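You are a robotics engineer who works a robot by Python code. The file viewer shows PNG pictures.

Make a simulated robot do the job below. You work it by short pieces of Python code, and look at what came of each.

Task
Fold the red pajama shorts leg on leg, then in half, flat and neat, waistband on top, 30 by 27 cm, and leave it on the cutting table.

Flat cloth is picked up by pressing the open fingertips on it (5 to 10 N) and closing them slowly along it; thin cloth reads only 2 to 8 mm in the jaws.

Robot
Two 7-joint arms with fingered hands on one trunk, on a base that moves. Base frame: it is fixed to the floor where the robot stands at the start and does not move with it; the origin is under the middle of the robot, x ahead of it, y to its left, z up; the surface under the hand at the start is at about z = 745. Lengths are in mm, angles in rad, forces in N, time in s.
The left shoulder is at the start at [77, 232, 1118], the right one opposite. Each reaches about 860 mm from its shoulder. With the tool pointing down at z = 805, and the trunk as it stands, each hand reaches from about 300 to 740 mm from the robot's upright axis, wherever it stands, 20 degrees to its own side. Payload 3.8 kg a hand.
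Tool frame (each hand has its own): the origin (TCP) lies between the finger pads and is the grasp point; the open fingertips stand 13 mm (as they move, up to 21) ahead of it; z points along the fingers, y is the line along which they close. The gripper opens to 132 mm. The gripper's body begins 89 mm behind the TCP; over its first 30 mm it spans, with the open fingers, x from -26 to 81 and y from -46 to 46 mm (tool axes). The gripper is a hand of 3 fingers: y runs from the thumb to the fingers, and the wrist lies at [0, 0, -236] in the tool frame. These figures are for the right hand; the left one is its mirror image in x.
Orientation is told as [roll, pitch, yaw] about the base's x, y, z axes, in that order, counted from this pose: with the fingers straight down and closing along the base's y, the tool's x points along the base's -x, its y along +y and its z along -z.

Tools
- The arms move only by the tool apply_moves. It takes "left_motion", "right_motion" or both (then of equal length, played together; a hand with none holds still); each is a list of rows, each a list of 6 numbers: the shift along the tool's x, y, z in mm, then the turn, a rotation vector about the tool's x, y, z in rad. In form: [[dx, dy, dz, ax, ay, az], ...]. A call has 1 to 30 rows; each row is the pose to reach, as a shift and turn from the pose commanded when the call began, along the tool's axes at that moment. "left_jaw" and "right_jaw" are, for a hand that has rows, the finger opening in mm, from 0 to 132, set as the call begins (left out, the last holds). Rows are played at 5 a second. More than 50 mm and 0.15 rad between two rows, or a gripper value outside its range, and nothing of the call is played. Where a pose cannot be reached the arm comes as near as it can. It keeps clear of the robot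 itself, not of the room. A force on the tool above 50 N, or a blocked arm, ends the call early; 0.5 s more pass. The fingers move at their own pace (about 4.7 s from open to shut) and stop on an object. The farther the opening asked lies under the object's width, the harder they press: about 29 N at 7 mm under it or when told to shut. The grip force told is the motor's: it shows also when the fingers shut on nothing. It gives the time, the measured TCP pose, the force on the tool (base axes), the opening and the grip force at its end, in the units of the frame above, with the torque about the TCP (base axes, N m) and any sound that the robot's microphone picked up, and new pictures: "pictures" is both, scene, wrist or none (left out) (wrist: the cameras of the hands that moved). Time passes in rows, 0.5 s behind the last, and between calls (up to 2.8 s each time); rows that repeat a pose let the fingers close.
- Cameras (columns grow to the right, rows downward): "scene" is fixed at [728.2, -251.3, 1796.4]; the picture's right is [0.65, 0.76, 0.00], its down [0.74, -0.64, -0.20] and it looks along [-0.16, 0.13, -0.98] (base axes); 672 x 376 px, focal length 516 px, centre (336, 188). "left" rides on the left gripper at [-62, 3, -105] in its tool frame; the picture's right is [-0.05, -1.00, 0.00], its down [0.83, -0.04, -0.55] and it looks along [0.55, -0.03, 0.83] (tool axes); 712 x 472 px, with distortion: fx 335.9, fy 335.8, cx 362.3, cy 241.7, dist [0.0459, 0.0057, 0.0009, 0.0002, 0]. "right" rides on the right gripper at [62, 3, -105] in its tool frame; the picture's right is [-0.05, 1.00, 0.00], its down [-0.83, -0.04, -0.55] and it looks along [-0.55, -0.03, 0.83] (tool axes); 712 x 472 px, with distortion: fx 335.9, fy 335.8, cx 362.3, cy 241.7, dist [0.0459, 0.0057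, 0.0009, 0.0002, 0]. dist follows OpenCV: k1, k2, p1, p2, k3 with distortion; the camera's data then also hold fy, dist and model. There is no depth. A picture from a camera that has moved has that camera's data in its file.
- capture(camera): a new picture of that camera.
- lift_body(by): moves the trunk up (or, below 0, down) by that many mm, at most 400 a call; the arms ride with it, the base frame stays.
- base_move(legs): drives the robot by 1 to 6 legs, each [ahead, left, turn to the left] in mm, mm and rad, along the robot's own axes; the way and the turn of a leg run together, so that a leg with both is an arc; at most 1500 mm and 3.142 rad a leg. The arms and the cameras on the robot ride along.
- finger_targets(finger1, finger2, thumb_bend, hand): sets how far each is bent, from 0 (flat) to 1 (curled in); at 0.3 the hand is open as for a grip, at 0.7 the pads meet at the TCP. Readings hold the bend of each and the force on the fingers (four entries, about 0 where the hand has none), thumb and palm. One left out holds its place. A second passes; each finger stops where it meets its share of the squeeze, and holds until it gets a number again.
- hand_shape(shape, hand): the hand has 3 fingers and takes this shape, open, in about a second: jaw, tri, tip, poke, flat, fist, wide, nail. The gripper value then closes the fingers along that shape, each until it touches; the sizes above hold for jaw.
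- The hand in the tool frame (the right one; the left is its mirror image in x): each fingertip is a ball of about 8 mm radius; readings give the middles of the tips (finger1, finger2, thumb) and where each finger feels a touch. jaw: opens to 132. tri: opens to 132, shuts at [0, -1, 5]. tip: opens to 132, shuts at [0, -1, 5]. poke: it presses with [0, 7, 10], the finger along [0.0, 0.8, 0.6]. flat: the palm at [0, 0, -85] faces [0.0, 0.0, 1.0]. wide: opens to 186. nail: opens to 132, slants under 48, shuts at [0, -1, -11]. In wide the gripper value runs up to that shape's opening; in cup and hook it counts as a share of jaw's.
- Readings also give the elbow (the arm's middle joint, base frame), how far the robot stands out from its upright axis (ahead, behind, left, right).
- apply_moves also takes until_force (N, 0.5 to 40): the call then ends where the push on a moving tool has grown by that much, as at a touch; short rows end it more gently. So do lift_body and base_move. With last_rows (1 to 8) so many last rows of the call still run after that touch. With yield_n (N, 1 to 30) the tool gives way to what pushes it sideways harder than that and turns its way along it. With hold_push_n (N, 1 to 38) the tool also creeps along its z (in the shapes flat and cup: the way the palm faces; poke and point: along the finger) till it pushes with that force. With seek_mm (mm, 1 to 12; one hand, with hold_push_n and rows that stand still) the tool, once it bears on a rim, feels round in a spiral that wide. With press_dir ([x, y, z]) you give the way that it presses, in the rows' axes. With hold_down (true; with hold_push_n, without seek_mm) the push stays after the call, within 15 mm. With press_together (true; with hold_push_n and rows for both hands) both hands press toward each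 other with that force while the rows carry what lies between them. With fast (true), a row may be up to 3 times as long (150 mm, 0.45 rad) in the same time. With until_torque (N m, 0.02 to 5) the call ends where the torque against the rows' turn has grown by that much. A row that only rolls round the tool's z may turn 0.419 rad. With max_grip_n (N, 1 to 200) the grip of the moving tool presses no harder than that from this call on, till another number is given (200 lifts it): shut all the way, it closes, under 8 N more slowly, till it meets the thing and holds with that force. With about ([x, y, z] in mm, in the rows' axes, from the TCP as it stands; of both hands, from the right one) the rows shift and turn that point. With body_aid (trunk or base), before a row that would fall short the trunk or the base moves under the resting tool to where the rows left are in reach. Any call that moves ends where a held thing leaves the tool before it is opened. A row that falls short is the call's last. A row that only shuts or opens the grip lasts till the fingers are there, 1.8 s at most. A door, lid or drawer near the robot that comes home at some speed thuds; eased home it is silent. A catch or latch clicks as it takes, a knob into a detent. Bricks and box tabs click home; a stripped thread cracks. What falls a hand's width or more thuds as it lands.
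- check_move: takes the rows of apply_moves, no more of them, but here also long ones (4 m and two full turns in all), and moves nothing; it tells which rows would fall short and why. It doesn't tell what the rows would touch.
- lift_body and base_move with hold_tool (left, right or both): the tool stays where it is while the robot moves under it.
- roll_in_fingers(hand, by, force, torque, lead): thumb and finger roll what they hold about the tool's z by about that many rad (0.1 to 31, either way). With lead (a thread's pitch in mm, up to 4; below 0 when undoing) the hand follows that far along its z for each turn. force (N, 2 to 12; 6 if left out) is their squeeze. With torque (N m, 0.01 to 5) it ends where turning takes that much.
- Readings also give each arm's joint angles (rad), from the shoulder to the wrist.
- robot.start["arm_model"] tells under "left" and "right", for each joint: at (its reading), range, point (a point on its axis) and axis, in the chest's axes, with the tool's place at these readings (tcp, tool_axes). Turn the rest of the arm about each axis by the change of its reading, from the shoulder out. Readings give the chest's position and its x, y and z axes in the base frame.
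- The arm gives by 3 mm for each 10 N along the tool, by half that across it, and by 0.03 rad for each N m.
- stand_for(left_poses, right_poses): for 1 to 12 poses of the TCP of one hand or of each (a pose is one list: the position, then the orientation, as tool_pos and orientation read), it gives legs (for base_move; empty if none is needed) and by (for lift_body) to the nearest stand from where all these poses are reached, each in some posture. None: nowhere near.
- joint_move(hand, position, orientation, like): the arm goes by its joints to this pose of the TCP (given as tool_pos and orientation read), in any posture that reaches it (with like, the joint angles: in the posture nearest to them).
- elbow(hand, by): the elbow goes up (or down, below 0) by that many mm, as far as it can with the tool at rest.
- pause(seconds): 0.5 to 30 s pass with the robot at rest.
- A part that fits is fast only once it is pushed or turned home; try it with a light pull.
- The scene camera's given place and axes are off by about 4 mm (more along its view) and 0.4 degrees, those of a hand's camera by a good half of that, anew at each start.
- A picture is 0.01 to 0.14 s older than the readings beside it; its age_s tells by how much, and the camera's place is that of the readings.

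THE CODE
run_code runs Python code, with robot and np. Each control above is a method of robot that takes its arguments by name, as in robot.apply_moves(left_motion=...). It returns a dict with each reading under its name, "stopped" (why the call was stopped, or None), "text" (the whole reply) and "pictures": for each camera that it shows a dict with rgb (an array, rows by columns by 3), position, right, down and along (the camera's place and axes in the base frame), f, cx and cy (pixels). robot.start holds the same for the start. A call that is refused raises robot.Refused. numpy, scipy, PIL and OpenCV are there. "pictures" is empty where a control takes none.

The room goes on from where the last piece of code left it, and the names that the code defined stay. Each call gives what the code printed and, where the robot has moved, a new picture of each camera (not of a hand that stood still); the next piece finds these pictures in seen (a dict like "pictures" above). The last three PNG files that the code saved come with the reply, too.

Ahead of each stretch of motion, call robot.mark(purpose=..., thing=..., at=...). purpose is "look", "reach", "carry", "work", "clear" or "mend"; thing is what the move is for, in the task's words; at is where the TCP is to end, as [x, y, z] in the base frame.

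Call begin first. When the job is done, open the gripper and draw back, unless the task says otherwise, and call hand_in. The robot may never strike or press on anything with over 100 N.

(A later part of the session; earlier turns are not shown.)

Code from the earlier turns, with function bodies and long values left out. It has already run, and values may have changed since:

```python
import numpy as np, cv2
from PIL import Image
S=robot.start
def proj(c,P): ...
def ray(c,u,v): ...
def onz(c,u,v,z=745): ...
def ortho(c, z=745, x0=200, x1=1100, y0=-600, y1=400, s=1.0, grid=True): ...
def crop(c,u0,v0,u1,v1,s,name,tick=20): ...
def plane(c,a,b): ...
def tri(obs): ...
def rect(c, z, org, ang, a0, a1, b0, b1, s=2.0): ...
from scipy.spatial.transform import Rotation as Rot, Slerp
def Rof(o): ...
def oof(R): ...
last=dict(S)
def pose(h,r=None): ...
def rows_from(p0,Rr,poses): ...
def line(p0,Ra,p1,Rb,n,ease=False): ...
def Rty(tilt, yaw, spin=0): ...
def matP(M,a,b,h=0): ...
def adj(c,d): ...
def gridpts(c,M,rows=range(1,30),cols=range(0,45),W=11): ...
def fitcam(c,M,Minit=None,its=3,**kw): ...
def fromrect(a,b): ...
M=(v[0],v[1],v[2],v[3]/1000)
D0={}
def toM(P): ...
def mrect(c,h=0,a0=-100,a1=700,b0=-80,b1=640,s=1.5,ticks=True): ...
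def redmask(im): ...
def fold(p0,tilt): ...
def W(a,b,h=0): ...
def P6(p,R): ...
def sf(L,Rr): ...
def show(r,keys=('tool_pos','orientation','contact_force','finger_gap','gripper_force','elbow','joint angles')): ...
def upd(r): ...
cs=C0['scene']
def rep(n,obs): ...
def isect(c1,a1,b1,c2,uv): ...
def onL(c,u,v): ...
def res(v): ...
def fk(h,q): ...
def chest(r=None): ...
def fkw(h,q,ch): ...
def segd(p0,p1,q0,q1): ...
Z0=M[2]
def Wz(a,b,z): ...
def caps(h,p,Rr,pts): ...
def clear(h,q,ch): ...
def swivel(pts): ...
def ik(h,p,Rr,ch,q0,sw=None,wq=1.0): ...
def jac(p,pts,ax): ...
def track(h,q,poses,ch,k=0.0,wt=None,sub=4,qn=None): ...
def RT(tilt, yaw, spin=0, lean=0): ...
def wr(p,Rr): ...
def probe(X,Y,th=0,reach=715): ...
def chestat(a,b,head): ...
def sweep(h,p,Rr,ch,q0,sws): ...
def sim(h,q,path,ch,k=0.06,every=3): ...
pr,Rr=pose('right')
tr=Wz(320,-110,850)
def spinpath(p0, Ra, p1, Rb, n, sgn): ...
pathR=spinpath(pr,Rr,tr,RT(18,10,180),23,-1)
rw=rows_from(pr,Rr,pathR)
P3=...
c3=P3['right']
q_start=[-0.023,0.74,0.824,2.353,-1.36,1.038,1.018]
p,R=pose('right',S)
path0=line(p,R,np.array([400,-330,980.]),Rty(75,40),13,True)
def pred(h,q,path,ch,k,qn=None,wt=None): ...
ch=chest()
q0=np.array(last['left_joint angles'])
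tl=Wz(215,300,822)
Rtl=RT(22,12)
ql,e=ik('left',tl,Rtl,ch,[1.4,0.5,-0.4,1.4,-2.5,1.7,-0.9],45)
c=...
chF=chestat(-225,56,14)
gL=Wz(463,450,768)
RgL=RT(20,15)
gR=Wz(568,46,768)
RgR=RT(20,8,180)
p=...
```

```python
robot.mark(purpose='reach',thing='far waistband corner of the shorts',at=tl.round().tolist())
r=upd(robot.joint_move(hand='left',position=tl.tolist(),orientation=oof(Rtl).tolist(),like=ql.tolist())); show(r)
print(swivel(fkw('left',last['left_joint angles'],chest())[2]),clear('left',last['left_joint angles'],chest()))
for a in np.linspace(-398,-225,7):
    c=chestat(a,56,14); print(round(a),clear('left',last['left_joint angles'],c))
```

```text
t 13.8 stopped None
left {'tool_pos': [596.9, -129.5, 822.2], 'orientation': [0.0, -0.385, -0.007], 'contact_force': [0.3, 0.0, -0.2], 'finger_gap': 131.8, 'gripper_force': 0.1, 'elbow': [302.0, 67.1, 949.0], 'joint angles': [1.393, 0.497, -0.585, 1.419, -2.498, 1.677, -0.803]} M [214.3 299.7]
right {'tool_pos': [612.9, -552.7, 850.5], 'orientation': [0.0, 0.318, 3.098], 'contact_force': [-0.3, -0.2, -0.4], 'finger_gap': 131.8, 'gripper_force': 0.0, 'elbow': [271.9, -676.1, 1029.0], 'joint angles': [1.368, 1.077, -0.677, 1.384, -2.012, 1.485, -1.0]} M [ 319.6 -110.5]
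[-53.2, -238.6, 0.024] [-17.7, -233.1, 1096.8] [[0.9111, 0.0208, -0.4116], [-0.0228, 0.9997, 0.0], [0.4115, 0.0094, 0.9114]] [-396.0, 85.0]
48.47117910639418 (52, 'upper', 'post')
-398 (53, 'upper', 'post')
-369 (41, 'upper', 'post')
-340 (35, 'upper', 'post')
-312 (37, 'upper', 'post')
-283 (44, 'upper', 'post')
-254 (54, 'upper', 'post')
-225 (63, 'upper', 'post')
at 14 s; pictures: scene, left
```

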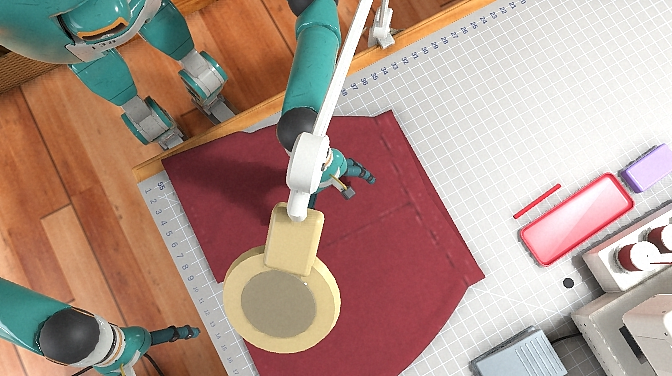

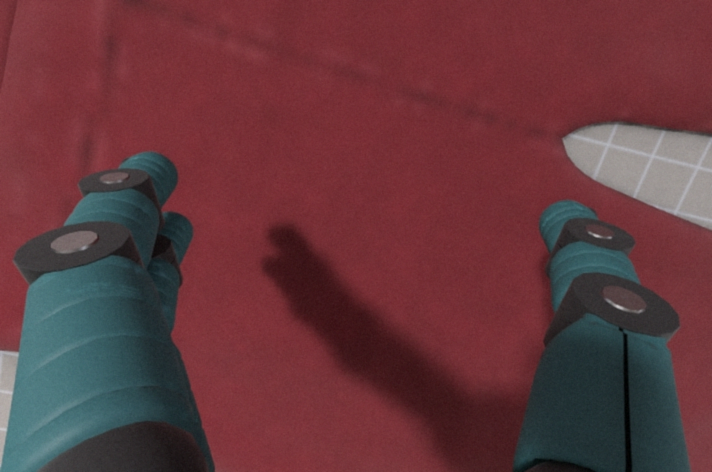

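```python
def leg_to(a,b,head):
    x,y,t=last['robot x, y, heading']; d=W(a,b)[:2]-[x,y]; dt=np.radians(head)+M[3]-t; tm=t+dt/2
    return [float(d[0]*np.cos(tm)+d[1]*np.sin(tm)),float(-d[0]*np.sin(tm)+d[1]*np.cos(tm)),float(dt)]
lg=leg_to(-211,57,14.2); print(lg)
robot.mark(purpose='reach',thing='far leg of the shorts',at=(pose('left')[0]+W(187,0)-W(0,0)).round().tolist())
r=upd(robot.base_move(legs=[lg])); show(r); print(toM(r['robot x, y, heading'][:2]),np.degrees(r['robot x, y, heading'][2]-M[3]),r.get('stands out'))
print([l for l in r['text'].split('\n') if not l.startswith(('left_','right_'))])
```

```text
[181.84265412165178, -43.289673623486195, 0.010278961341556862]
t 18.2 stopped stopped in leg 1: the robot was blocked (the scanner: something stands in the base's way); the commanded pose is now the measured one
left {'tool_pos': [669.8, -142.4, 821.9], 'orientation': [0.0, -0.386, -0.005], 'contact_force': [0.1, 0.3, -0.4], 'finger_gap': 131.8, 'gripper_force': 0.1, 'elbow': [374.0, 53.0, 949.0], 'joint angles': [1.395, 0.499, -0.586, 1.417, -2.498, 1.676, -0.803]} M [288.3 302.6]
right {'tool_pos': [686.7, -565.6, 850.1], 'orientation': [0.0, 0.316, 3.101], 'contact_force': [-0.4, -0.3, -0.2], 'finger_gap': 131.8, 'gripper_force': 0.0, 'elbow': [346.0, -688.9, 1028.9], 'joint angles': [1.368, 1.077, -0.677, 1.384, -2.012, 1.485, -1.0]} M [ 394.5 -107.4]
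[22.0, -246.7, 0.026] [55.2, -247.7, 1096.8] [[0.911, 0.0237, -0.4117], [-0.026, 0.9997, 0.0], [0.4115, 0.0107, 0.9113]] [-396.0, 85.0]
[-322.70850746   63.34201611] 13.725650456376824 [700.0, 280.0, 370.0, 530.0]
['time_s: 18.2', 'trunk travel left (down, up): [-396.0, 85.0]', 'robot x, y, heading: [22.0, -246.7, 0.026]', 'stands out: [700.0, 280.0, 370.0, 530.0]', 'chest position: [55.2, -247.7, 1096.8]', 'chest axes: [[0.911, 0.0237, -0.4117], [-0.026, 0.9997, 0.0], [0.4115, 0.0107, 0.9113]]', 'stops so far: 1', "stopped in leg 1: the robot was blocked (the scanner: something stands in the base's way); the commanded pose is now the measured one"]
at 18 s; pictures: scene, right, left
```

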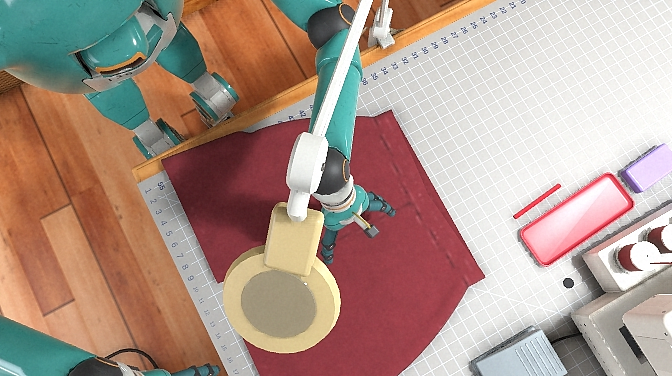

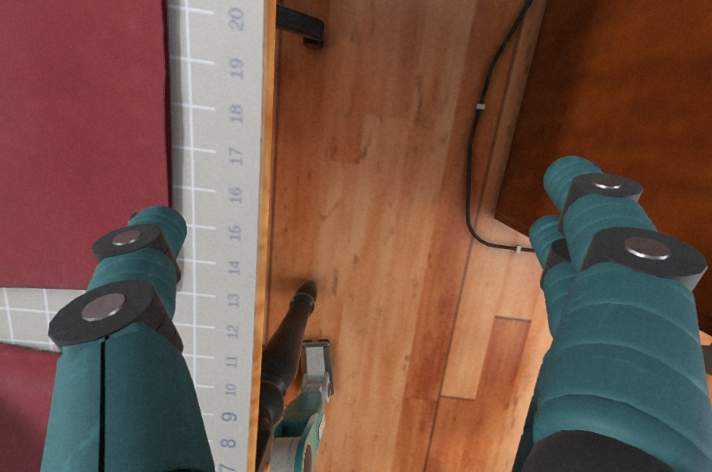

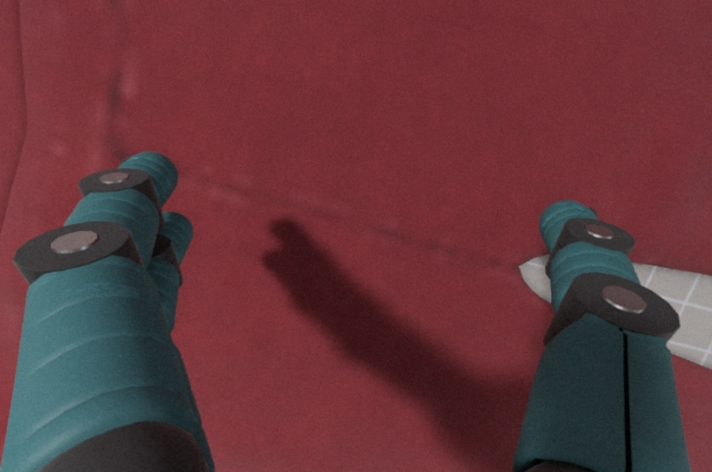

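```python
import re
for tl_ in (20,25,30,35,40,45):
    o=[]
    for h,g,Rg in(('left',Wz(463,452,770),RT(tl_,13)),('right',Wz(572,42,770),RT(tl_,12,180))):
        p,R=pose(h); t=robot.check_move(**{h+'_motion':rows_from(p,R,[(g,Rg)])})['text']
        o.append('ok' if 'every row' in t else re.findall(r'short by ([\d.]+) mm',t)+re.findall(r'in reach with the trunk moved by (-?[\d.]+)',t))
    print(tl_,o)
p,R=pose('right'); c0,Cm=chest(); sh=fkw('right',last['right_joint angles'],chest())[2][1]
fw=np.array([np.cos(0.026),np.sin(0.026),0]); base=np.array(last['robot x, y, heading'][:2]+[0.]); lf=np.array([-fw[1],fw[0],0])
for x in range(800,890,10):
    g=base+fw*x-240*lf+[0,0,770]; t=robot.check_move(right_motion=rows_from(p,R,[(g,Rty(28,1.5,180))]))['text']
    print(x,'ok' if 'every row' in t else re.findall(r'short by ([\d.]+) mm',t)+re.findall(r'in reach with the trunk moved by (-?[\d.]+)',t))
```

```text
20 [['93.0'], ['106.0']]
25 [['80.0'], ['92.0']]
30 [['65.0', '-200.0'], ['77.0', '-250.0']]
35 [['48.0', '-100.0'], ['60.0', '-150.0']]
40 [['30.0', '-50.0'], ['42.0', '-100.0']]
45 [['13.0', '-50.0'], ['25.0', '-50.0']]
800 ok
810 ['13.0', '-50.0']
820 ['27.0', '-50.0']
830 ['40.0', '-100.0']
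840 ['53.0', '-150.0']
850 ['66.0', '-200.0']
860 ['77.0', '-250.0']
870 ['89.0']
880 ['101.0']
at 18 s; pictures: scene
```

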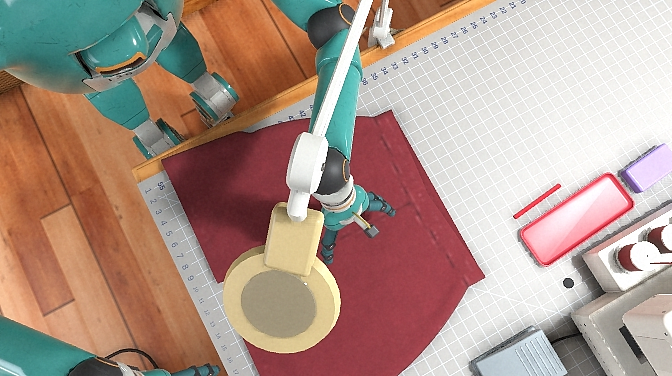

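```python
def chestat(a,b,head,dz=0):
    pitch=np.radians(24.3-dz*0.035); c=np.array([35-dz*0.17,0,1097.+dz]); t=M[3]+np.radians(head)
    Rz=Rot.from_euler('z',t).as_matrix(); o=W(a,b); o[2]=0
    return o+Rz@c,Rz@Rot.from_euler('y',pitch).as_matrix()
def worst(h,q,path,chs,k=0.04):
    q=np.array(q); best=(1e9,); err=0; sws=[]
    for (p,Rr_),ch in zip(path,chs):
        q=track(h,q,[(p,Rr_)],ch,k)[-1]; c=clear(h,q,ch); pp,_,pts,_=fkw(h,q,ch); err=max(err,np.linalg.norm(pp-p)); sws.append(round(swivel(pts)))
        if c[0]<best[0]: best=c
    return q,best,round(err),sws[-1]
for (a,b,hd_) in((-323,63,13.7),(-308,130,14),(-297,160,14),(-284,190,13)):
  for dz in(-200,):
    ch=chestat(a,b,hd_,dz); o=[]
    for h,p,yw in(('left',Wz(463,452,770),13),('right',Wz(572,42,770),10)):
        s=fkw(h,[1.75,0.6,-1,0.5,-1.8,1.1,-1 if h=='right' else -1],ch)[2][1]
        o.append([round(np.linalg.norm(wr(p,RT(t,yw))-s)) for t in (15,20,25,30,35)])
    print(a,b,round(np.hypot(a+12,b-25)),dz,o)
    tl_=next(t for t in range(10,45) if np.linalg.norm(wr(Wz(463,452,770),RT(t,13))-fkw('left',[1.75,0.6,-1,0.5,-1.8,1.1,-1],ch)[2][1])<620)
    g=Wz(463,452,770); Rg=RT(tl_,13)
    q,e=ik('left',g,Rg,ch,[1.75,0.6,-1,0.5,-1.8,1.1,-1],70)
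    p1=Wz(400,450,885); R1=RT(tl_,13,0,8)
    q,c1,e1_,s1=worst('left',q,line(g,Rg,p1,R1,10),[ch]*10)
    back=-445-a; c2=min(clear('left',q,chestat(a+back*s,b,hd_,dz)) for s in np.linspace(0,1,6))
    ch2=chestat(-445,b,hd_,dz); p2=Wz(400+back,450,885); p3=Wz(120,455,785); R3=RT(35,13,0,15)
    q,c3_,e3,s3=worst('left',q,line(p2,R1,p3,R3,12),[ch2]*12)
    print('   tilt',tl_,c1,s1,c2,c3_,s3,e1_,e3)
```

```text
-323 63 313 -200 [[688, 668, 648, 629, 610], [696, 676, 656, 637, 618]]
   tilt 33 (7, 'upper', 'post') 83 (-12, 'upper', 'post') (-12, 'fore', 'post') 91 0 0
-308 130 314 -200 [[667, 647, 627, 608, 589], [667, 647, 627, 607, 589]]
   tilt 27 (-9, 'upper', 'post') 84 (-40, 'upper', 'post') (-41, 'fore', 'post') 93 0 0
-297 160 315 -200 [[654, 634, 615, 596, 577], [652, 632, 612, 593, 574]]
   tilt 24 (-19, 'upper', 'post') 85 (-51, 'upper', 'post') (-53, 'fore', 'post') 94 0 0
-284 190 318 -200 [[637, 617, 597, 579, 560], [640, 620, 600, 581, 562]]
   tilt 20 (-30, 'upper', 'post') 85 (-64, 'upper', 'post') (-65, 'fore', 'post') 95 0 0
at 18 s; pictures: none, as the robot has not moved
```

```python
def move(pathL=None,pathR=None,check=True,**kw):
    a={}
    for h,pt in(('left',pathL),('right',pathR)):
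        if pt is not None: a[h+'_motion']=rows_from(*CMD.get(h,pose(h)),pt)
    if check:
        t=robot.check_move(**a)['text']
        if 'fall short' in t: print(t); return None
    r=upd(robot.apply_moves(**a,**kw)); show(r)
    for h,pt in(('left',pathL),('right',pathR)):
        if pt is not None:
            if r['stopped'] or 'hold_push_n' in kw: CMD.pop(h,None)
            else: CMD[h]=pt[-1]
            print(h,'swivel',round(swivel(fkw(h,last[h+'_joint angles'],chest())[2])),'elbowM',toM(last[h+'_elbow']).round(),clear(h,last[h+'_joint angles'],chest()))
    return r
CMD={}
pathL=line(*pose('left'),Wz(420,335,828),RT(33,13),14,True)
pathR=line(*pose('right'),Wz(515,10,822),RT(33,10,180),14,True)
print(worst('left',last['left_joint angles'],pathL,[chest()]*14,0.06)[1:],worst('right',last['right_joint angles'],pathR,[chest()]*14,0.06)[1:])
ok=worst('left',last['left_joint angles'],pathL,[chest()]*14,0.06)[1][0]>10
if ok:
    robot.mark(purpose='reach',thing='far corners of the shorts',at=pathL[-1][0].round().tolist())
    r=move(pathL,pathR,left_jaw=52,right_jaw=52,pictures='both'); P4=r['pictures']
    print(r['left_fingertips'],r['right_fingertips'],r['left_bend'])
```

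```text
((13, 'upper', 'post'), 0, 83) ((80, 'fore', 'head'), 0, -85)
t 21.4 stopped None
left {'tool_pos': [805.0, -138.8, 828.1], 'orientation': [-0.002, -0.573, 0.011], 'contact_force': [0.4, 0.4, -0.6], 'finger_gap': 51.8, 'gripper_force': 0.0, 'elbow': [406.0, -12.9, 1015.0], 'joint angles': [1.66, 0.374, -0.695, 0.717, -2.503, 1.178, -0.993]} M [419.6 334.7]
right {'tool_pos': [829.1, -477.0, 822.1], 'orientation': [0.002, 0.574, 3.101], 'contact_force': [-0.4, -0.3, -0.3], 'finger_gap': 50.9, 'gripper_force': 0.0, 'elbow': [413.1, -553.0, 1024.9], 'joint angles': [1.609, 0.653, -0.81, 0.731, -2.257, 1.077, -1.105]} M [514.9   9.3]
[22.0, -246.7, 0.026] [55.1, -247.6, 1097.3] [[0.9114, 0.0236, -0.4108], [-0.0259, 0.9997, 0.0], [0.4106, 0.0107, 0.9117]] [-396.0, 85.0]
left swivel 54 elbowM [  3. 373.] (84, 'upper', 'post')
right swivel -66 elbowM [ 124. -153.] (79, 'fore', 'head')
[[-11.4, 34.0, 4.2], [11.8, 33.4, 5.2], [-0.6, -34.9, 4.0]] [[12.6, 34.0, 4.6], [-12.0, 33.4, 5.4], [-0.2, -34.1, 4.5]] [0.55, 0.55, 0.54]
at 21 s; pictures: scene, right, left
```

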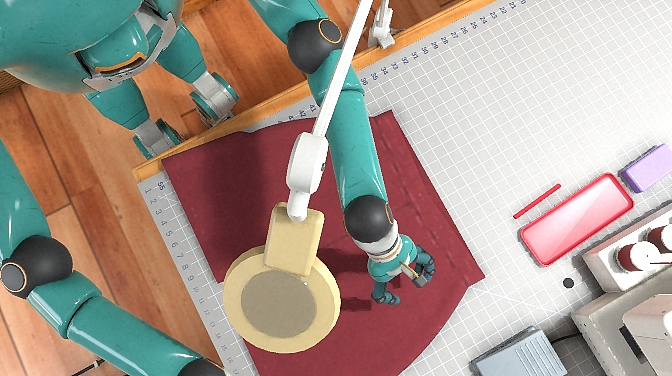

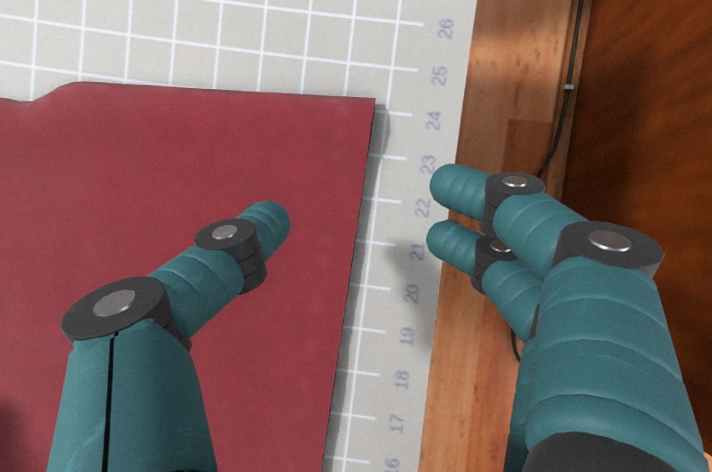

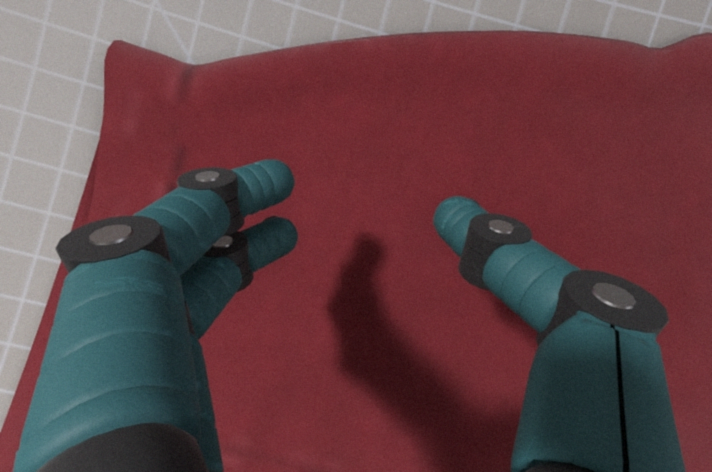

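```python
robot.mark(purpose='reach',thing='far corners of the shorts',at=pose('left')[0].round().tolist())
r=upd(robot.lift_body(by=-220,hold_tool='both')); show(r); CMD={}
for h in('left','right'): print(h,round(swivel(fkw(h,last[h+'_joint angles'],chest())[2])),toM(last[h+'_elbow']).round(),clear(h,last[h+'_joint angles'],chest()),fkw(h,last[h+'_joint angles'],chest())[2][1].round())
print(r.get('stands out'))
c=P4['right']
for nm,uv in(('corner',(375,98)),('hem',(357,240)),('hem',(326,440)),('seam',(200,89)),('seam',(75,82)),('g(25,55)',(401,70)),('g(26,55)',(403,22))):
    print(nm,[toM(onz(c,*uv,z)).round(1) for z in(743,746,750)])
c=P4['left']
for nm,uv in(('corner',(110,41)),('concave',(192,65)),('waist',(102,130)),('seam',(300,44)),('seam',(400,33))):
    print(nm,[toM(onz(c,*uv,z)).round(1) for z in(746,750,756)])
print('waist corner',tri([(P4['left'],110,41),(cs,484.5,276.5)]),'concave',tri([(P4['left'],192,65),(cs,468.5,286)]))
```

```text
t 25.3 stopped None
left {'tool_pos': [805.0, -138.1, 829.3], 'orientation': [0.002, -0.576, 0.009], 'contact_force': [0.5, 0.4, -0.5], 'finger_gap': 51.8, 'gripper_force': 0.0, 'elbow': [466.1, 12.1, 878.0], 'joint angles': [2.14, 0.583, -0.574, 1.042, -2.443, 1.686, -0.967]} M [419.5 335.4]
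right {'tool_pos': [828.9, -476.5, 823.4], 'orientation': [0.0, 0.576, 3.105], 'contact_force': [-0.2, -0.3, -0.2], 'finger_gap': 50.9, 'gripper_force': 0.1, 'elbow': [460.1, -588.8, 887.9], 'joint angles': [2.084, 0.915, -0.675, 1.075, -2.218, 1.574, -1.056]} M [514.6   9.8]
[22.0, -246.7, 0.026] [101.5, -246.3, 882.2] [[0.7699, 0.02, -0.6379], [-0.026, 0.9997, 0.0], [0.6377, 0.0166, 0.7701]] [-176.0, 305.0]
left 50 [ 56. 410.] (91, 'upper', 'post') [143. -12. 882.]
right -59 [ 178. -178.] (79, 'fore', 'head') [ 155. -479.  881.]
[820.0, 300.0, 330.0, 430.0]
corner [array([592.9,  14.3]), array([591.7,  14.2]), array([590. ,  14.1])]
hem [array([508.6,  14.1]), array([508.6,  14. ]), array([508.7,  13.9])]
hem [array([388.6,  17.1]), array([390.4,  17. ]), array([392.9,  16.8])]
seam [array([585. , 117.3]), array([583.9, 115.7]), array([582.4, 113.5])]
seam [array([578.6, 188.3]), array([577.6, 185.6]), array([576.3, 182. ])]
g(25,55) [array([610.5,   1.4]), array([609. ,   1.4]), array([607.1,   1.5])]
g(26,55) [array([637.3,   3.9]), array([635.4,   3.9]), array([632.9,   4. ])]
corner [array([485.9, 497.6]), array([484.5, 494.4]), array([482.4, 489.7])]
concave [array([486.8, 452.4]), array([485.4, 450.1]), array([483.3, 446.7])]
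waist [array([436.5, 490.5]), array([436.1, 487.5]), array([435.5, 482.9])]
seam [array([516.6, 396.4]), array([514.6, 395.2]), array([511.6, 393.5])]
seam [array([539.3, 341.6]), array([536.8, 341.5]), array([533.2, 341.4])]
waist corner (array([897.4,  -2.8, 759.1]), array([0.2, 0.2])) concave (array([892.3, -39. , 750.7]), array([1.7, 1.7]))
at 25 s; pictures: scene
```

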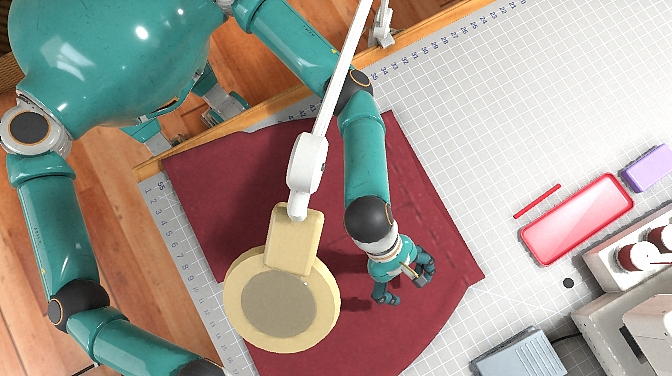

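```python
def tips(g): return np.array([0,-(g/2+8.5),4.3]),np.array([12,g/2+8.,5]),np.array([-12,g/2+8.,5])
def pinchpose(h,T,tilt,yaw,g,psi,spin=None):
    spin=(180 if h=='right' else 0) if spin is None else spin
    Rb=RT(tilt,yaw,spin); t,f1,f2=tips(g)
    fn=f1 if (Rb@f1)[2]<(Rb@f2)[2] else f2
    best=min((1,-1),key=lambda s:((Rb@Rot.from_euler('z',s*5,degrees=True).as_matrix())@(t-fn))[2])
    R=Rb@Rot.from_euler('z',best*psi,degrees=True).as_matrix()
    return T-R@t,R
def tipsw(p,R,g): return [(toM(p+R@t).round(1).tolist(),round((p+R@t)[2],1)) for t in tips(g)]
TL=Wz(483,411,763); TR=Wz(562,91,763)
gl=pinchpose('left',TL,35,20,52,10); gr=pinchpose('right',TR,35,5,52,10)
print(tipsw(*gl,52)); print(tipsw(*gr,52))
# reach at the end of the closing, 8 mm deeper
for h,T,yw in(('left',TL,20),('right',TR,5)):
    p,R=pinchpose(h,T,35,yw,0,24); print(tipsw(p,R,0)); p=p+12*R[:,2]
    print(h,robot.check_move(**{h+'_motion':rows_from(*pose(h),[(p,R)])})['text'][:150])
def arc(p0,Ra,p1,Rb,n,lift=0.5):
    # eased path that comes in from above
    P=line(p0,Ra,p1,Rb,n,True); out=[]
    for (p,R) in P:
        s=np.linalg.norm(p-p0)/np.linalg.norm(p1-p0); sx=1-(1-s)**(1+lift); sz=s**(1+lift)
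        out.append((np.r_[p0[:2]+(p1-p0)[:2]*sx,p0[2]+(p1-p0)[2]*sz],R))
    return out
pathL=arc(*pose('left'),*gl,10); pathR=arc(*pose('right'),*gr,10)
robot.mark(purpose='reach',thing='far corners of the shorts',at=gl[0].round().tolist())
r=move(pathL,pathR,pictures='both'); P5=r['pictures'] if r else None
```

```text
[([483.0, 411.0], np.float64(763.0)), ([459.7, 476.5], np.float64(762.5)), ([479.3, 479.2], np.float64(776.0))]
[([562.0, 91.0], np.float64(763.0)), ([587.4, 27.6], np.float64(776.0)), ([568.5, 21.8], np.float64(762.5))]
[([483.0, 411.0], np.float64(763.0)), ([473.3, 428.7], np.float64(760.0)), ([493.5, 425.7], np.float64(772.6))]
left every row is in reach
left fingertips at the last pose, as now bent (base frame): [[909.0, -40.0, 767.0], [889.0, -33.0, 755.0], [884.0, -102.0, 746.0
[([562.0, 91.0], np.float64(763.0)), ([577.7, 82.1], np.float64(772.6)), ([560.7, 70.9], np.float64(760.0))]
right every row is in reach
right fingertips at the last pose, as now bent (base frame): [[919.0, -444.0, 768.0], [900.0, -452.0, 755.0], [894.0, -383.0, 74
t 27.6 stopped None
left {'tool_pos': [880.4, -43.6, 768.4], 'orientation': [0.115, -0.599, -0.072], 'contact_force': [0.2, 0.0, -0.2], 'finger_gap': 51.8, 'gripper_force': 0.0, 'elbow': [466.0, 10.3, 885.9], 'joint angles': [2.168, 0.59, -0.642, 0.59, -2.447, 1.339, -1.283]} M [473.1 443.8]
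right {'tool_pos': [891.3, -440.8, 769.4], 'orientation': [0.117, 0.602, -3.063], 'contact_force': [-0.5, -0.2, -0.2], 'finger_gap': 50.9, 'gripper_force': 0.0, 'elbow': [478.0, -506.9, 892.9], 'joint angles': [2.178, 0.674, -0.796, 0.616, -2.311, 1.312, -1.236]} M [568.   57.9]
[22.0, -246.7, 0.026] [101.8, -246.3, 882.2] [[0.7696, 0.02, -0.6382], [-0.0259, 0.9997, 0.0], [0.638, 0.0166, 0.7699]] [-176.0, 305.0]
left swivel 52 elbowM [ 57. 409.] (91, 'upper', 'post')
right swivel -61 elbowM [178. -94.] (103, 'fore', 'head')
at 28 s; pictures: scene, right, left
```

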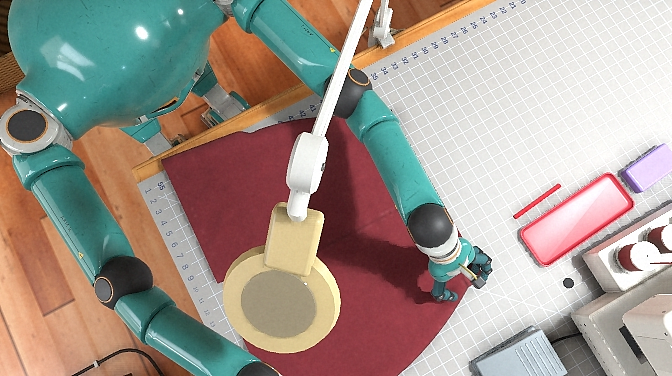

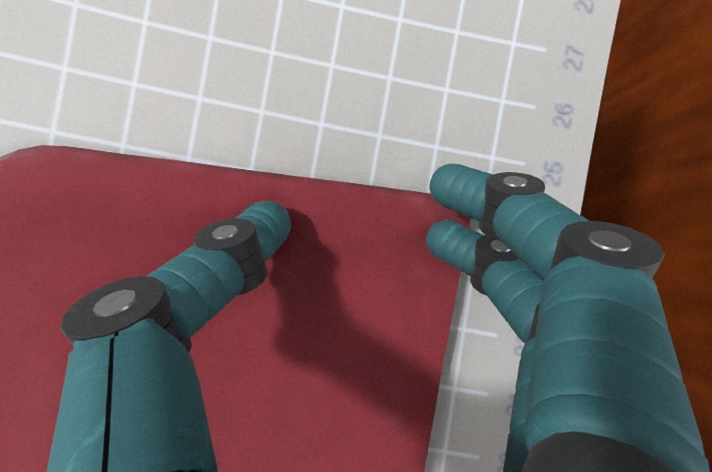

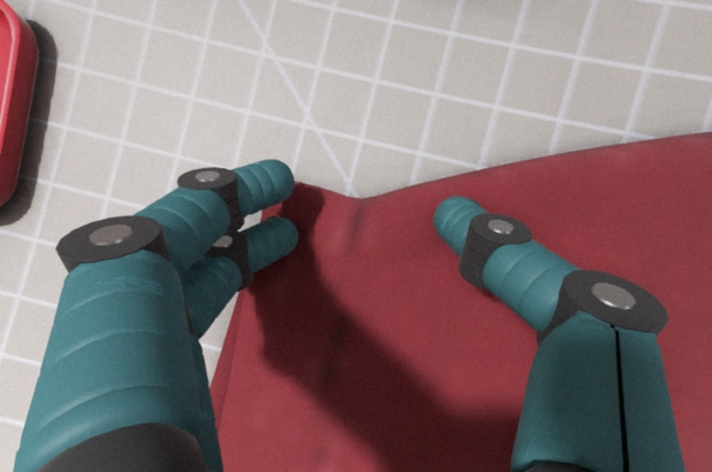

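```python
robot.mark(purpose='work',thing='far corners of the shorts',at=(gl[0]-[0,0,7]).round().tolist())
Z=[[0,0,0,0,0,0]]*6
r=upd(robot.apply_moves(left_motion=Z,right_motion=Z,hold_push_n=6,pictures='wrist')); show(r); CMD={}
for h in('left','right'): print(h,tipsw(*pose(h),52),r[h+'_finger forces'],r[h+'_fingertips'],{k:v for k,v in r.items() if 'touch' in k})
print([l for l in r['text'].split('\n') if not l.startswith(('left_','right_'))])
```

```text
t 29.4 stopped None
left {'tool_pos': [884.7, -43.7, 765.7], 'orientation': [0.118, -0.602, -0.072], 'contact_force': [-2.6, -0.4, 6.4], 'finger_gap': 51.5, 'gripper_force': 0.0, 'elbow': [467.2, 1.0, 890.8], 'joint angles': [2.189, 0.565, -0.649, 0.517, -2.449, 1.299, -1.306]} M [477.4 444.6]
right {'tool_pos': [894.5, -441.4, 765.1], 'orientation': [0.119, 0.604, -3.063], 'contact_force': [-1.7, 0.0, 3.7], 'finger_gap': 52.6, 'gripper_force': 0.1, 'elbow': [478.1, -498.9, 894.0], 'joint angles': [2.187, 0.653, -0.799, 0.56, -2.311, 1.285, -1.257]} M [571.2  58. ]
[22.0, -246.7, 0.026] [100.5, -246.7, 882.4] [[0.7706, 0.0201, -0.637], [-0.026, 0.9997, 0.0001], [0.6368, 0.0165, 0.7709]] [-176.0, 305.0]
left [([486.8, 411.8], np.float64(758.8)), ([463.3, 477.3], np.float64(758.1)), ([482.9, 480.1], np.float64(771.7))] [0.0, 0.1, 0.1, 0.0, 2.0, 0.0] [[-11.4, 34.0, 4.2], [11.8, 33.4, 5.2], [-0.6, -34.9, 4.0]] {'left_touch': [None, None, [4.9, -38.4, 13.6]]}
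right [([566.1, 91.7], np.float64(758.2)), ([591.1, 28.1], np.float64(771.2)), ([572.2, 22.4], np.float64(757.5))] [0.0, 0.0, 0.0, 0.1, 0.0, 0.0] [[12.6, 34.0, 4.6], [-12.0, 33.4, 5.4], [0.9, -35.0, 3.2]] {'left_touch': [None, None, [4.9, -38.4, 13.6]]}
['time_s: 29.4', "left joints allow a turn about the tool's z of: [1.745, -4.363]", "right joints allow a turn about the tool's z of: [4.363, -1.745]", 'trunk travel left (down, up): [-176.0, 305.0]', 'robot x, y, heading: [22.0, -246.7, 0.026]', 'stands out: [900.0, 300.0, 320.0, 340.0]', 'chest position: [100.5, -246.7, 882.4]', 'chest axes: [[0.7706, 0.0201, -0.637], [-0.026, 0.9997, 0.0001], [0.6368, 0.0165, 0.7709]]', 'stops so far: 1']
at 29 s; pictures: scene, right, left
```

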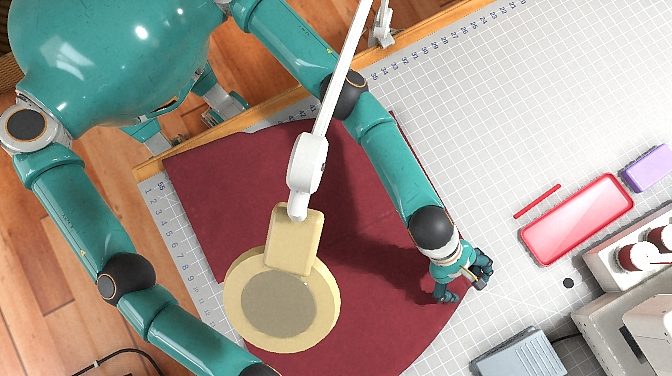

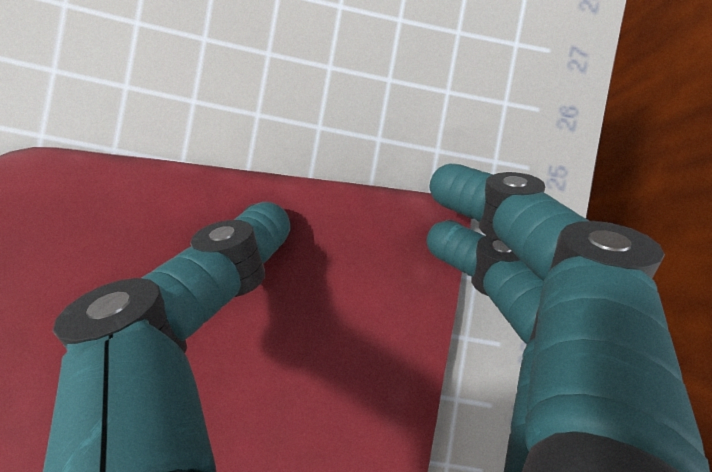

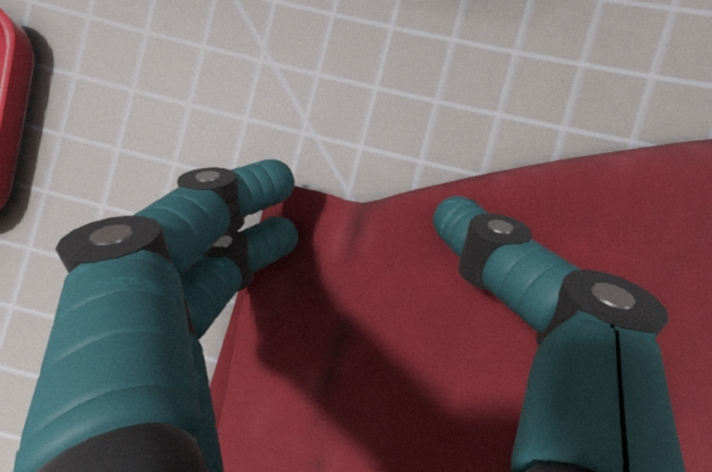

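```python
def closerows(h,tilt,yaw,g0,n=13,gend=4,deeper=1.0,spin=None,psimax=22):
    T=Wz(0,0,0); ps=lambda g:min(psimax,np.degrees(np.arctan(12/(g+17))))*(psimax>0)
    p0,Ra=pinchpose(h,T,tilt,yaw,g0,ps(g0),spin); P=[]
    for i in range(1,n+1):
        g=max(g0-5.6*i,gend); p,R=pinchpose(h,T,tilt,yaw,g,ps(g),spin); P.append((p-[0,0,deeper*min(i/2,1)],R))
    return rows_from(p0,Ra,P)
rl=closerows('left',35,20,52,deeper=0.5); rr=closerows('right',35,5,52,deeper=1.2)
print(np.round(rl[-1],2),np.round(rr[-1],2))
r=upd(robot.apply_moves(left_motion=rl,right_motion=rr,left_jaw=0,right_jaw=0,hold_push_n=6,pictures='wrist')); show(r); CMD={}
for h in('left','right'): print(h,tipsw(*pose(h),r[h+'_finger_gap']),r[h+'_finger forces'],r[h+'_fingertips'],r.get(h+'_touch'))
```

```text
[ -1.92 -24.28   0.41  -0.    -0.     0.21] [  1.53 -24.35   0.98  -0.     0.    -0.21]
t 32.5 stopped None
left {'tool_pos': [888.1, -66.6, 764.2], 'orientation': [0.262, -0.565, -0.323], 'contact_force': [0.9, 1.2, 5.6], 'finger_gap': 0.0, 'gripper_force': 29.9, 'elbow': [466.9, -23.9, 901.0], 'joint angles': [2.238, 0.501, -0.693, 0.408, -2.435, 1.251, -1.511]} M [485.5 422.9]
right {'tool_pos': [896.7, -417.2, 765.0], 'orientation': [0.263, 0.564, -2.808], 'contact_force': [0.3, -0.5, 7.4], 'finger_gap': 0.0, 'gripper_force': 29.2, 'elbow': [478.9, -475.9, 900.9], 'joint angles': [2.227, 0.59, -0.841, 0.48, -2.3, 1.257, -1.459]} M [568.3  82.1]
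[22.0, -246.7, 0.026] [100.6, -246.5, 882.4] [[0.7706, 0.02, -0.6371], [-0.026, 0.9997, -0.0001], [0.6368, 0.0166, 0.7708]] [-176.0, 305.0]
left [([488.2, 415.5], np.float64(758.8)), ([477.9, 432.8], np.float64(755.4)), ([498.1, 430.6], np.float64(768.3))] [0.0, 0.1, 0.0, 0.0, 0.0, 0.0] [[-11.2, -1.4, 3.7], [11.8, 13.8, 2.7], [-0.2, 1.9, 0.6]] None
right [([567.5, 89.9], np.float64(759.6)), ([582.9, 80.4], np.float64(769.1)), ([565.5, 69.9], np.float64(756.3))] [0.0, 0.1, 0.1, 0.1, 0.1, 0.1] [[12.0, 3.5, 6.9], [-11.9, 10.1, 4.4], [-0.8, -8.4, 3.2]] None
at 33 s; pictures: scene, right, left
```

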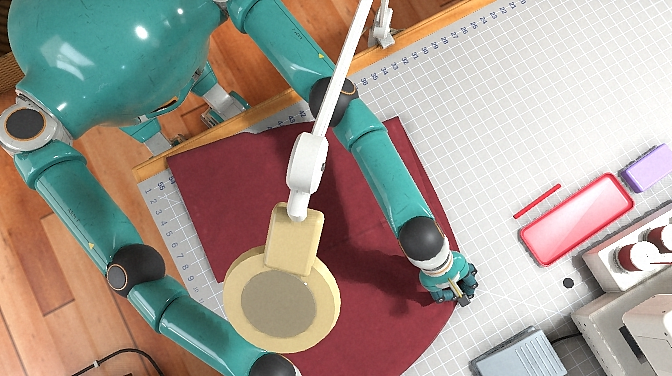

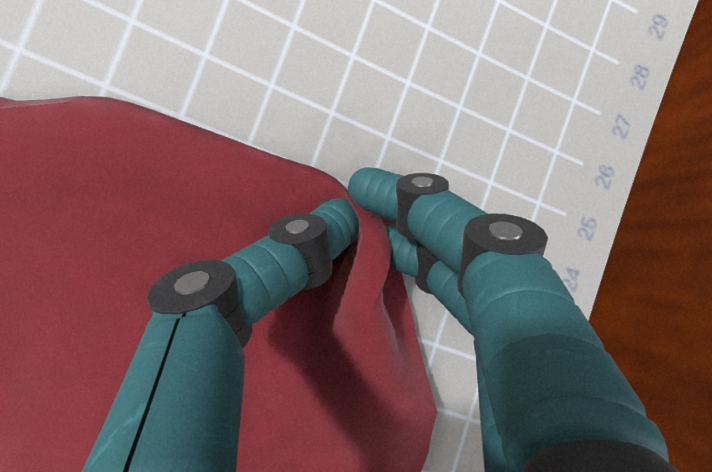

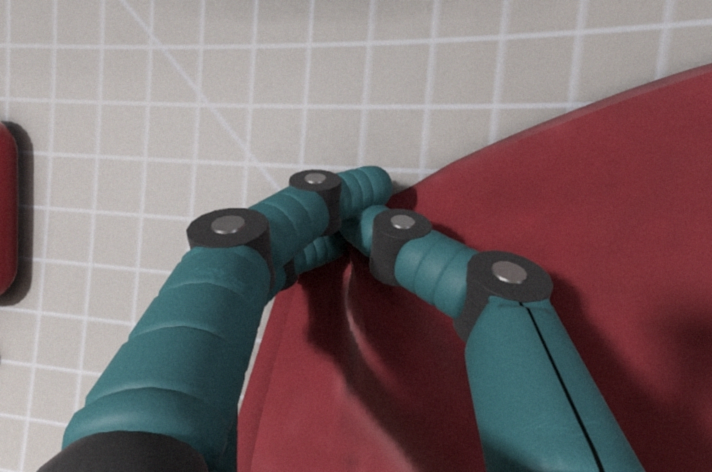

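```python
P6_=r['pictures']; sc=seen['scene']
def SC(c): return adj(c,D0['scene'])
a=cv2.resize(P6_['right']['rgb'][120:380,250:500],None,fx=3,fy=3,interpolation=cv2.INTER_CUBIC)
b=cv2.resize(P6_['left']['rgb'][120:380,230:480],None,fx=3,fy=3,interpolation=cv2.INTER_CUBIC)
b=(255*(b/255.)**0.6).astype(np.uint8)
Image.fromarray(np.hstack([b,a])).save('a.png')
def overlay(c,h=5,name='b.png',poly=None,**kw):
    im=mrect(c,h,**kw); s=kw.get('s',1.5); a1=kw.get('a1',700); b1=kw.get('b1',640)
    for pl in (poly or []):
        pts=np.array([[(b1-b)*s,(a1-a)*s] for a,b in pl]).round().astype(np.int32); cv2.polylines(im,[pts],True,(0,255,255),1)
    Image.fromarray(im).save(name)
OUT0=[(-46,25),(236,17),(255,177),(274,203),(289,177),(302,15),(590,10),(572,180),(558,199),(555,267),(528,355),(482,452),(482,489),(88,500),(84,458),(41,385),(13,320),(-4,262),(-10,215),(-25,195)]
overlay(SC(sc),poly=[OUT0])
```

```text
at 33 s; pictures: a.png, b.png
```

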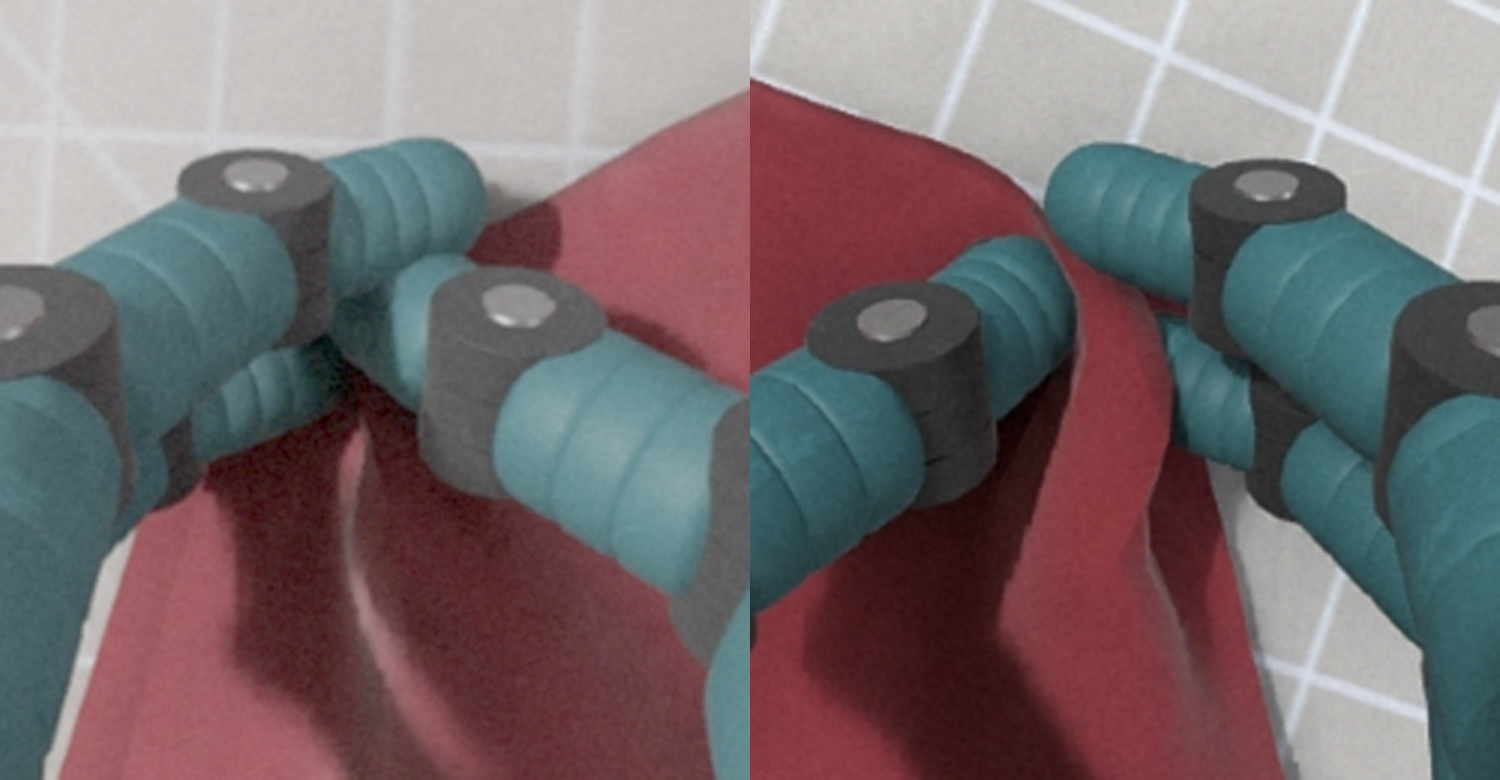

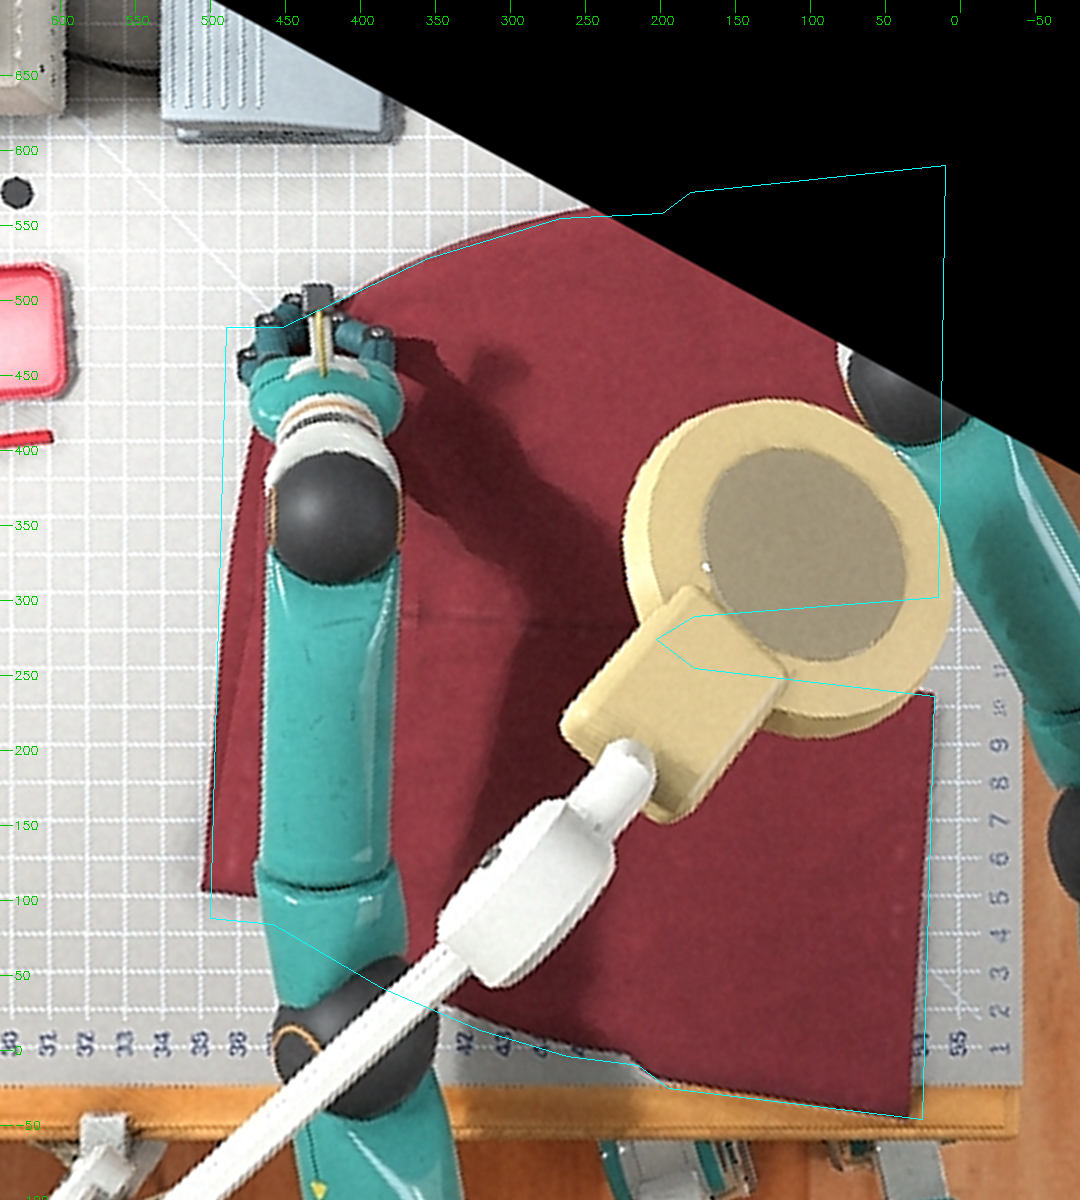

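```python
ea=W(1,0)-W(0,0); eb=W(0,1)-W(0,0); ez=np.array([0,0,1.])
pl,Rl=pose('left'); pr,Rr=pose('right')
pathL=line(pl,Rl,pl+32*ez-16*ea,Rl,5,True); pathR=line(pr,Rr,pr+36*ez-20*ea,Rr,5,True)
robot.mark(purpose='work',thing='far leg of the shorts',at=pathL[-1][0].round().tolist())
r=move(pathL,pathR,pictures='both')
for h in('left','right'): print(h,r[h+'_fingertips'])
```

```text
t 33.9 stopped None
left {'tool_pos': [872.4, -63.6, 791.5], 'orientation': [0.256, -0.562, -0.32], 'contact_force': [0.6, -0.4, -1.0], 'finger_gap': 0.0, 'gripper_force': 13.2, 'elbow': [466.1, 6.1, 896.8], 'joint angles': [2.204, 0.586, -0.689, 0.635, -2.421, 1.391, -1.44]} M [469.6 422.5]
right {'tool_pos': [878.2, -413.3, 796.0], 'orientation': [0.255, 0.56, -2.815], 'contact_force': [-0.3, 0.1, -0.5], 'finger_gap': 0.0, 'gripper_force': 28.8, 'elbow': [478.0, -501.9, 905.1], 'joint angles': [2.22, 0.672, -0.84, 0.689, -2.288, 1.388, -1.372]} M [549.4  82. ]
[22.0, -246.7, 0.026] [101.8, -246.4, 882.1] [[0.7698, 0.02, -0.638], [-0.026, 0.9997, 0.0], [0.6378, 0.0166, 0.77]] [-176.0, 305.0]
left swivel 55 elbowM [ 58. 405.] (93, 'upper', 'post')
right swivel -63 elbowM [177. -89.] (65, 'fore', 'head')
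left [[-12.4, 0.9, 5.3], [12.0, 14.1, 4.1], [0.4, 0.8, 1.9]]
right [[12.0, 3.5, 6.9], [-12.5, 8.9, 3.3], [-0.8, -8.4, 3.2]]
at 34 s; pictures: scene, right, left
```

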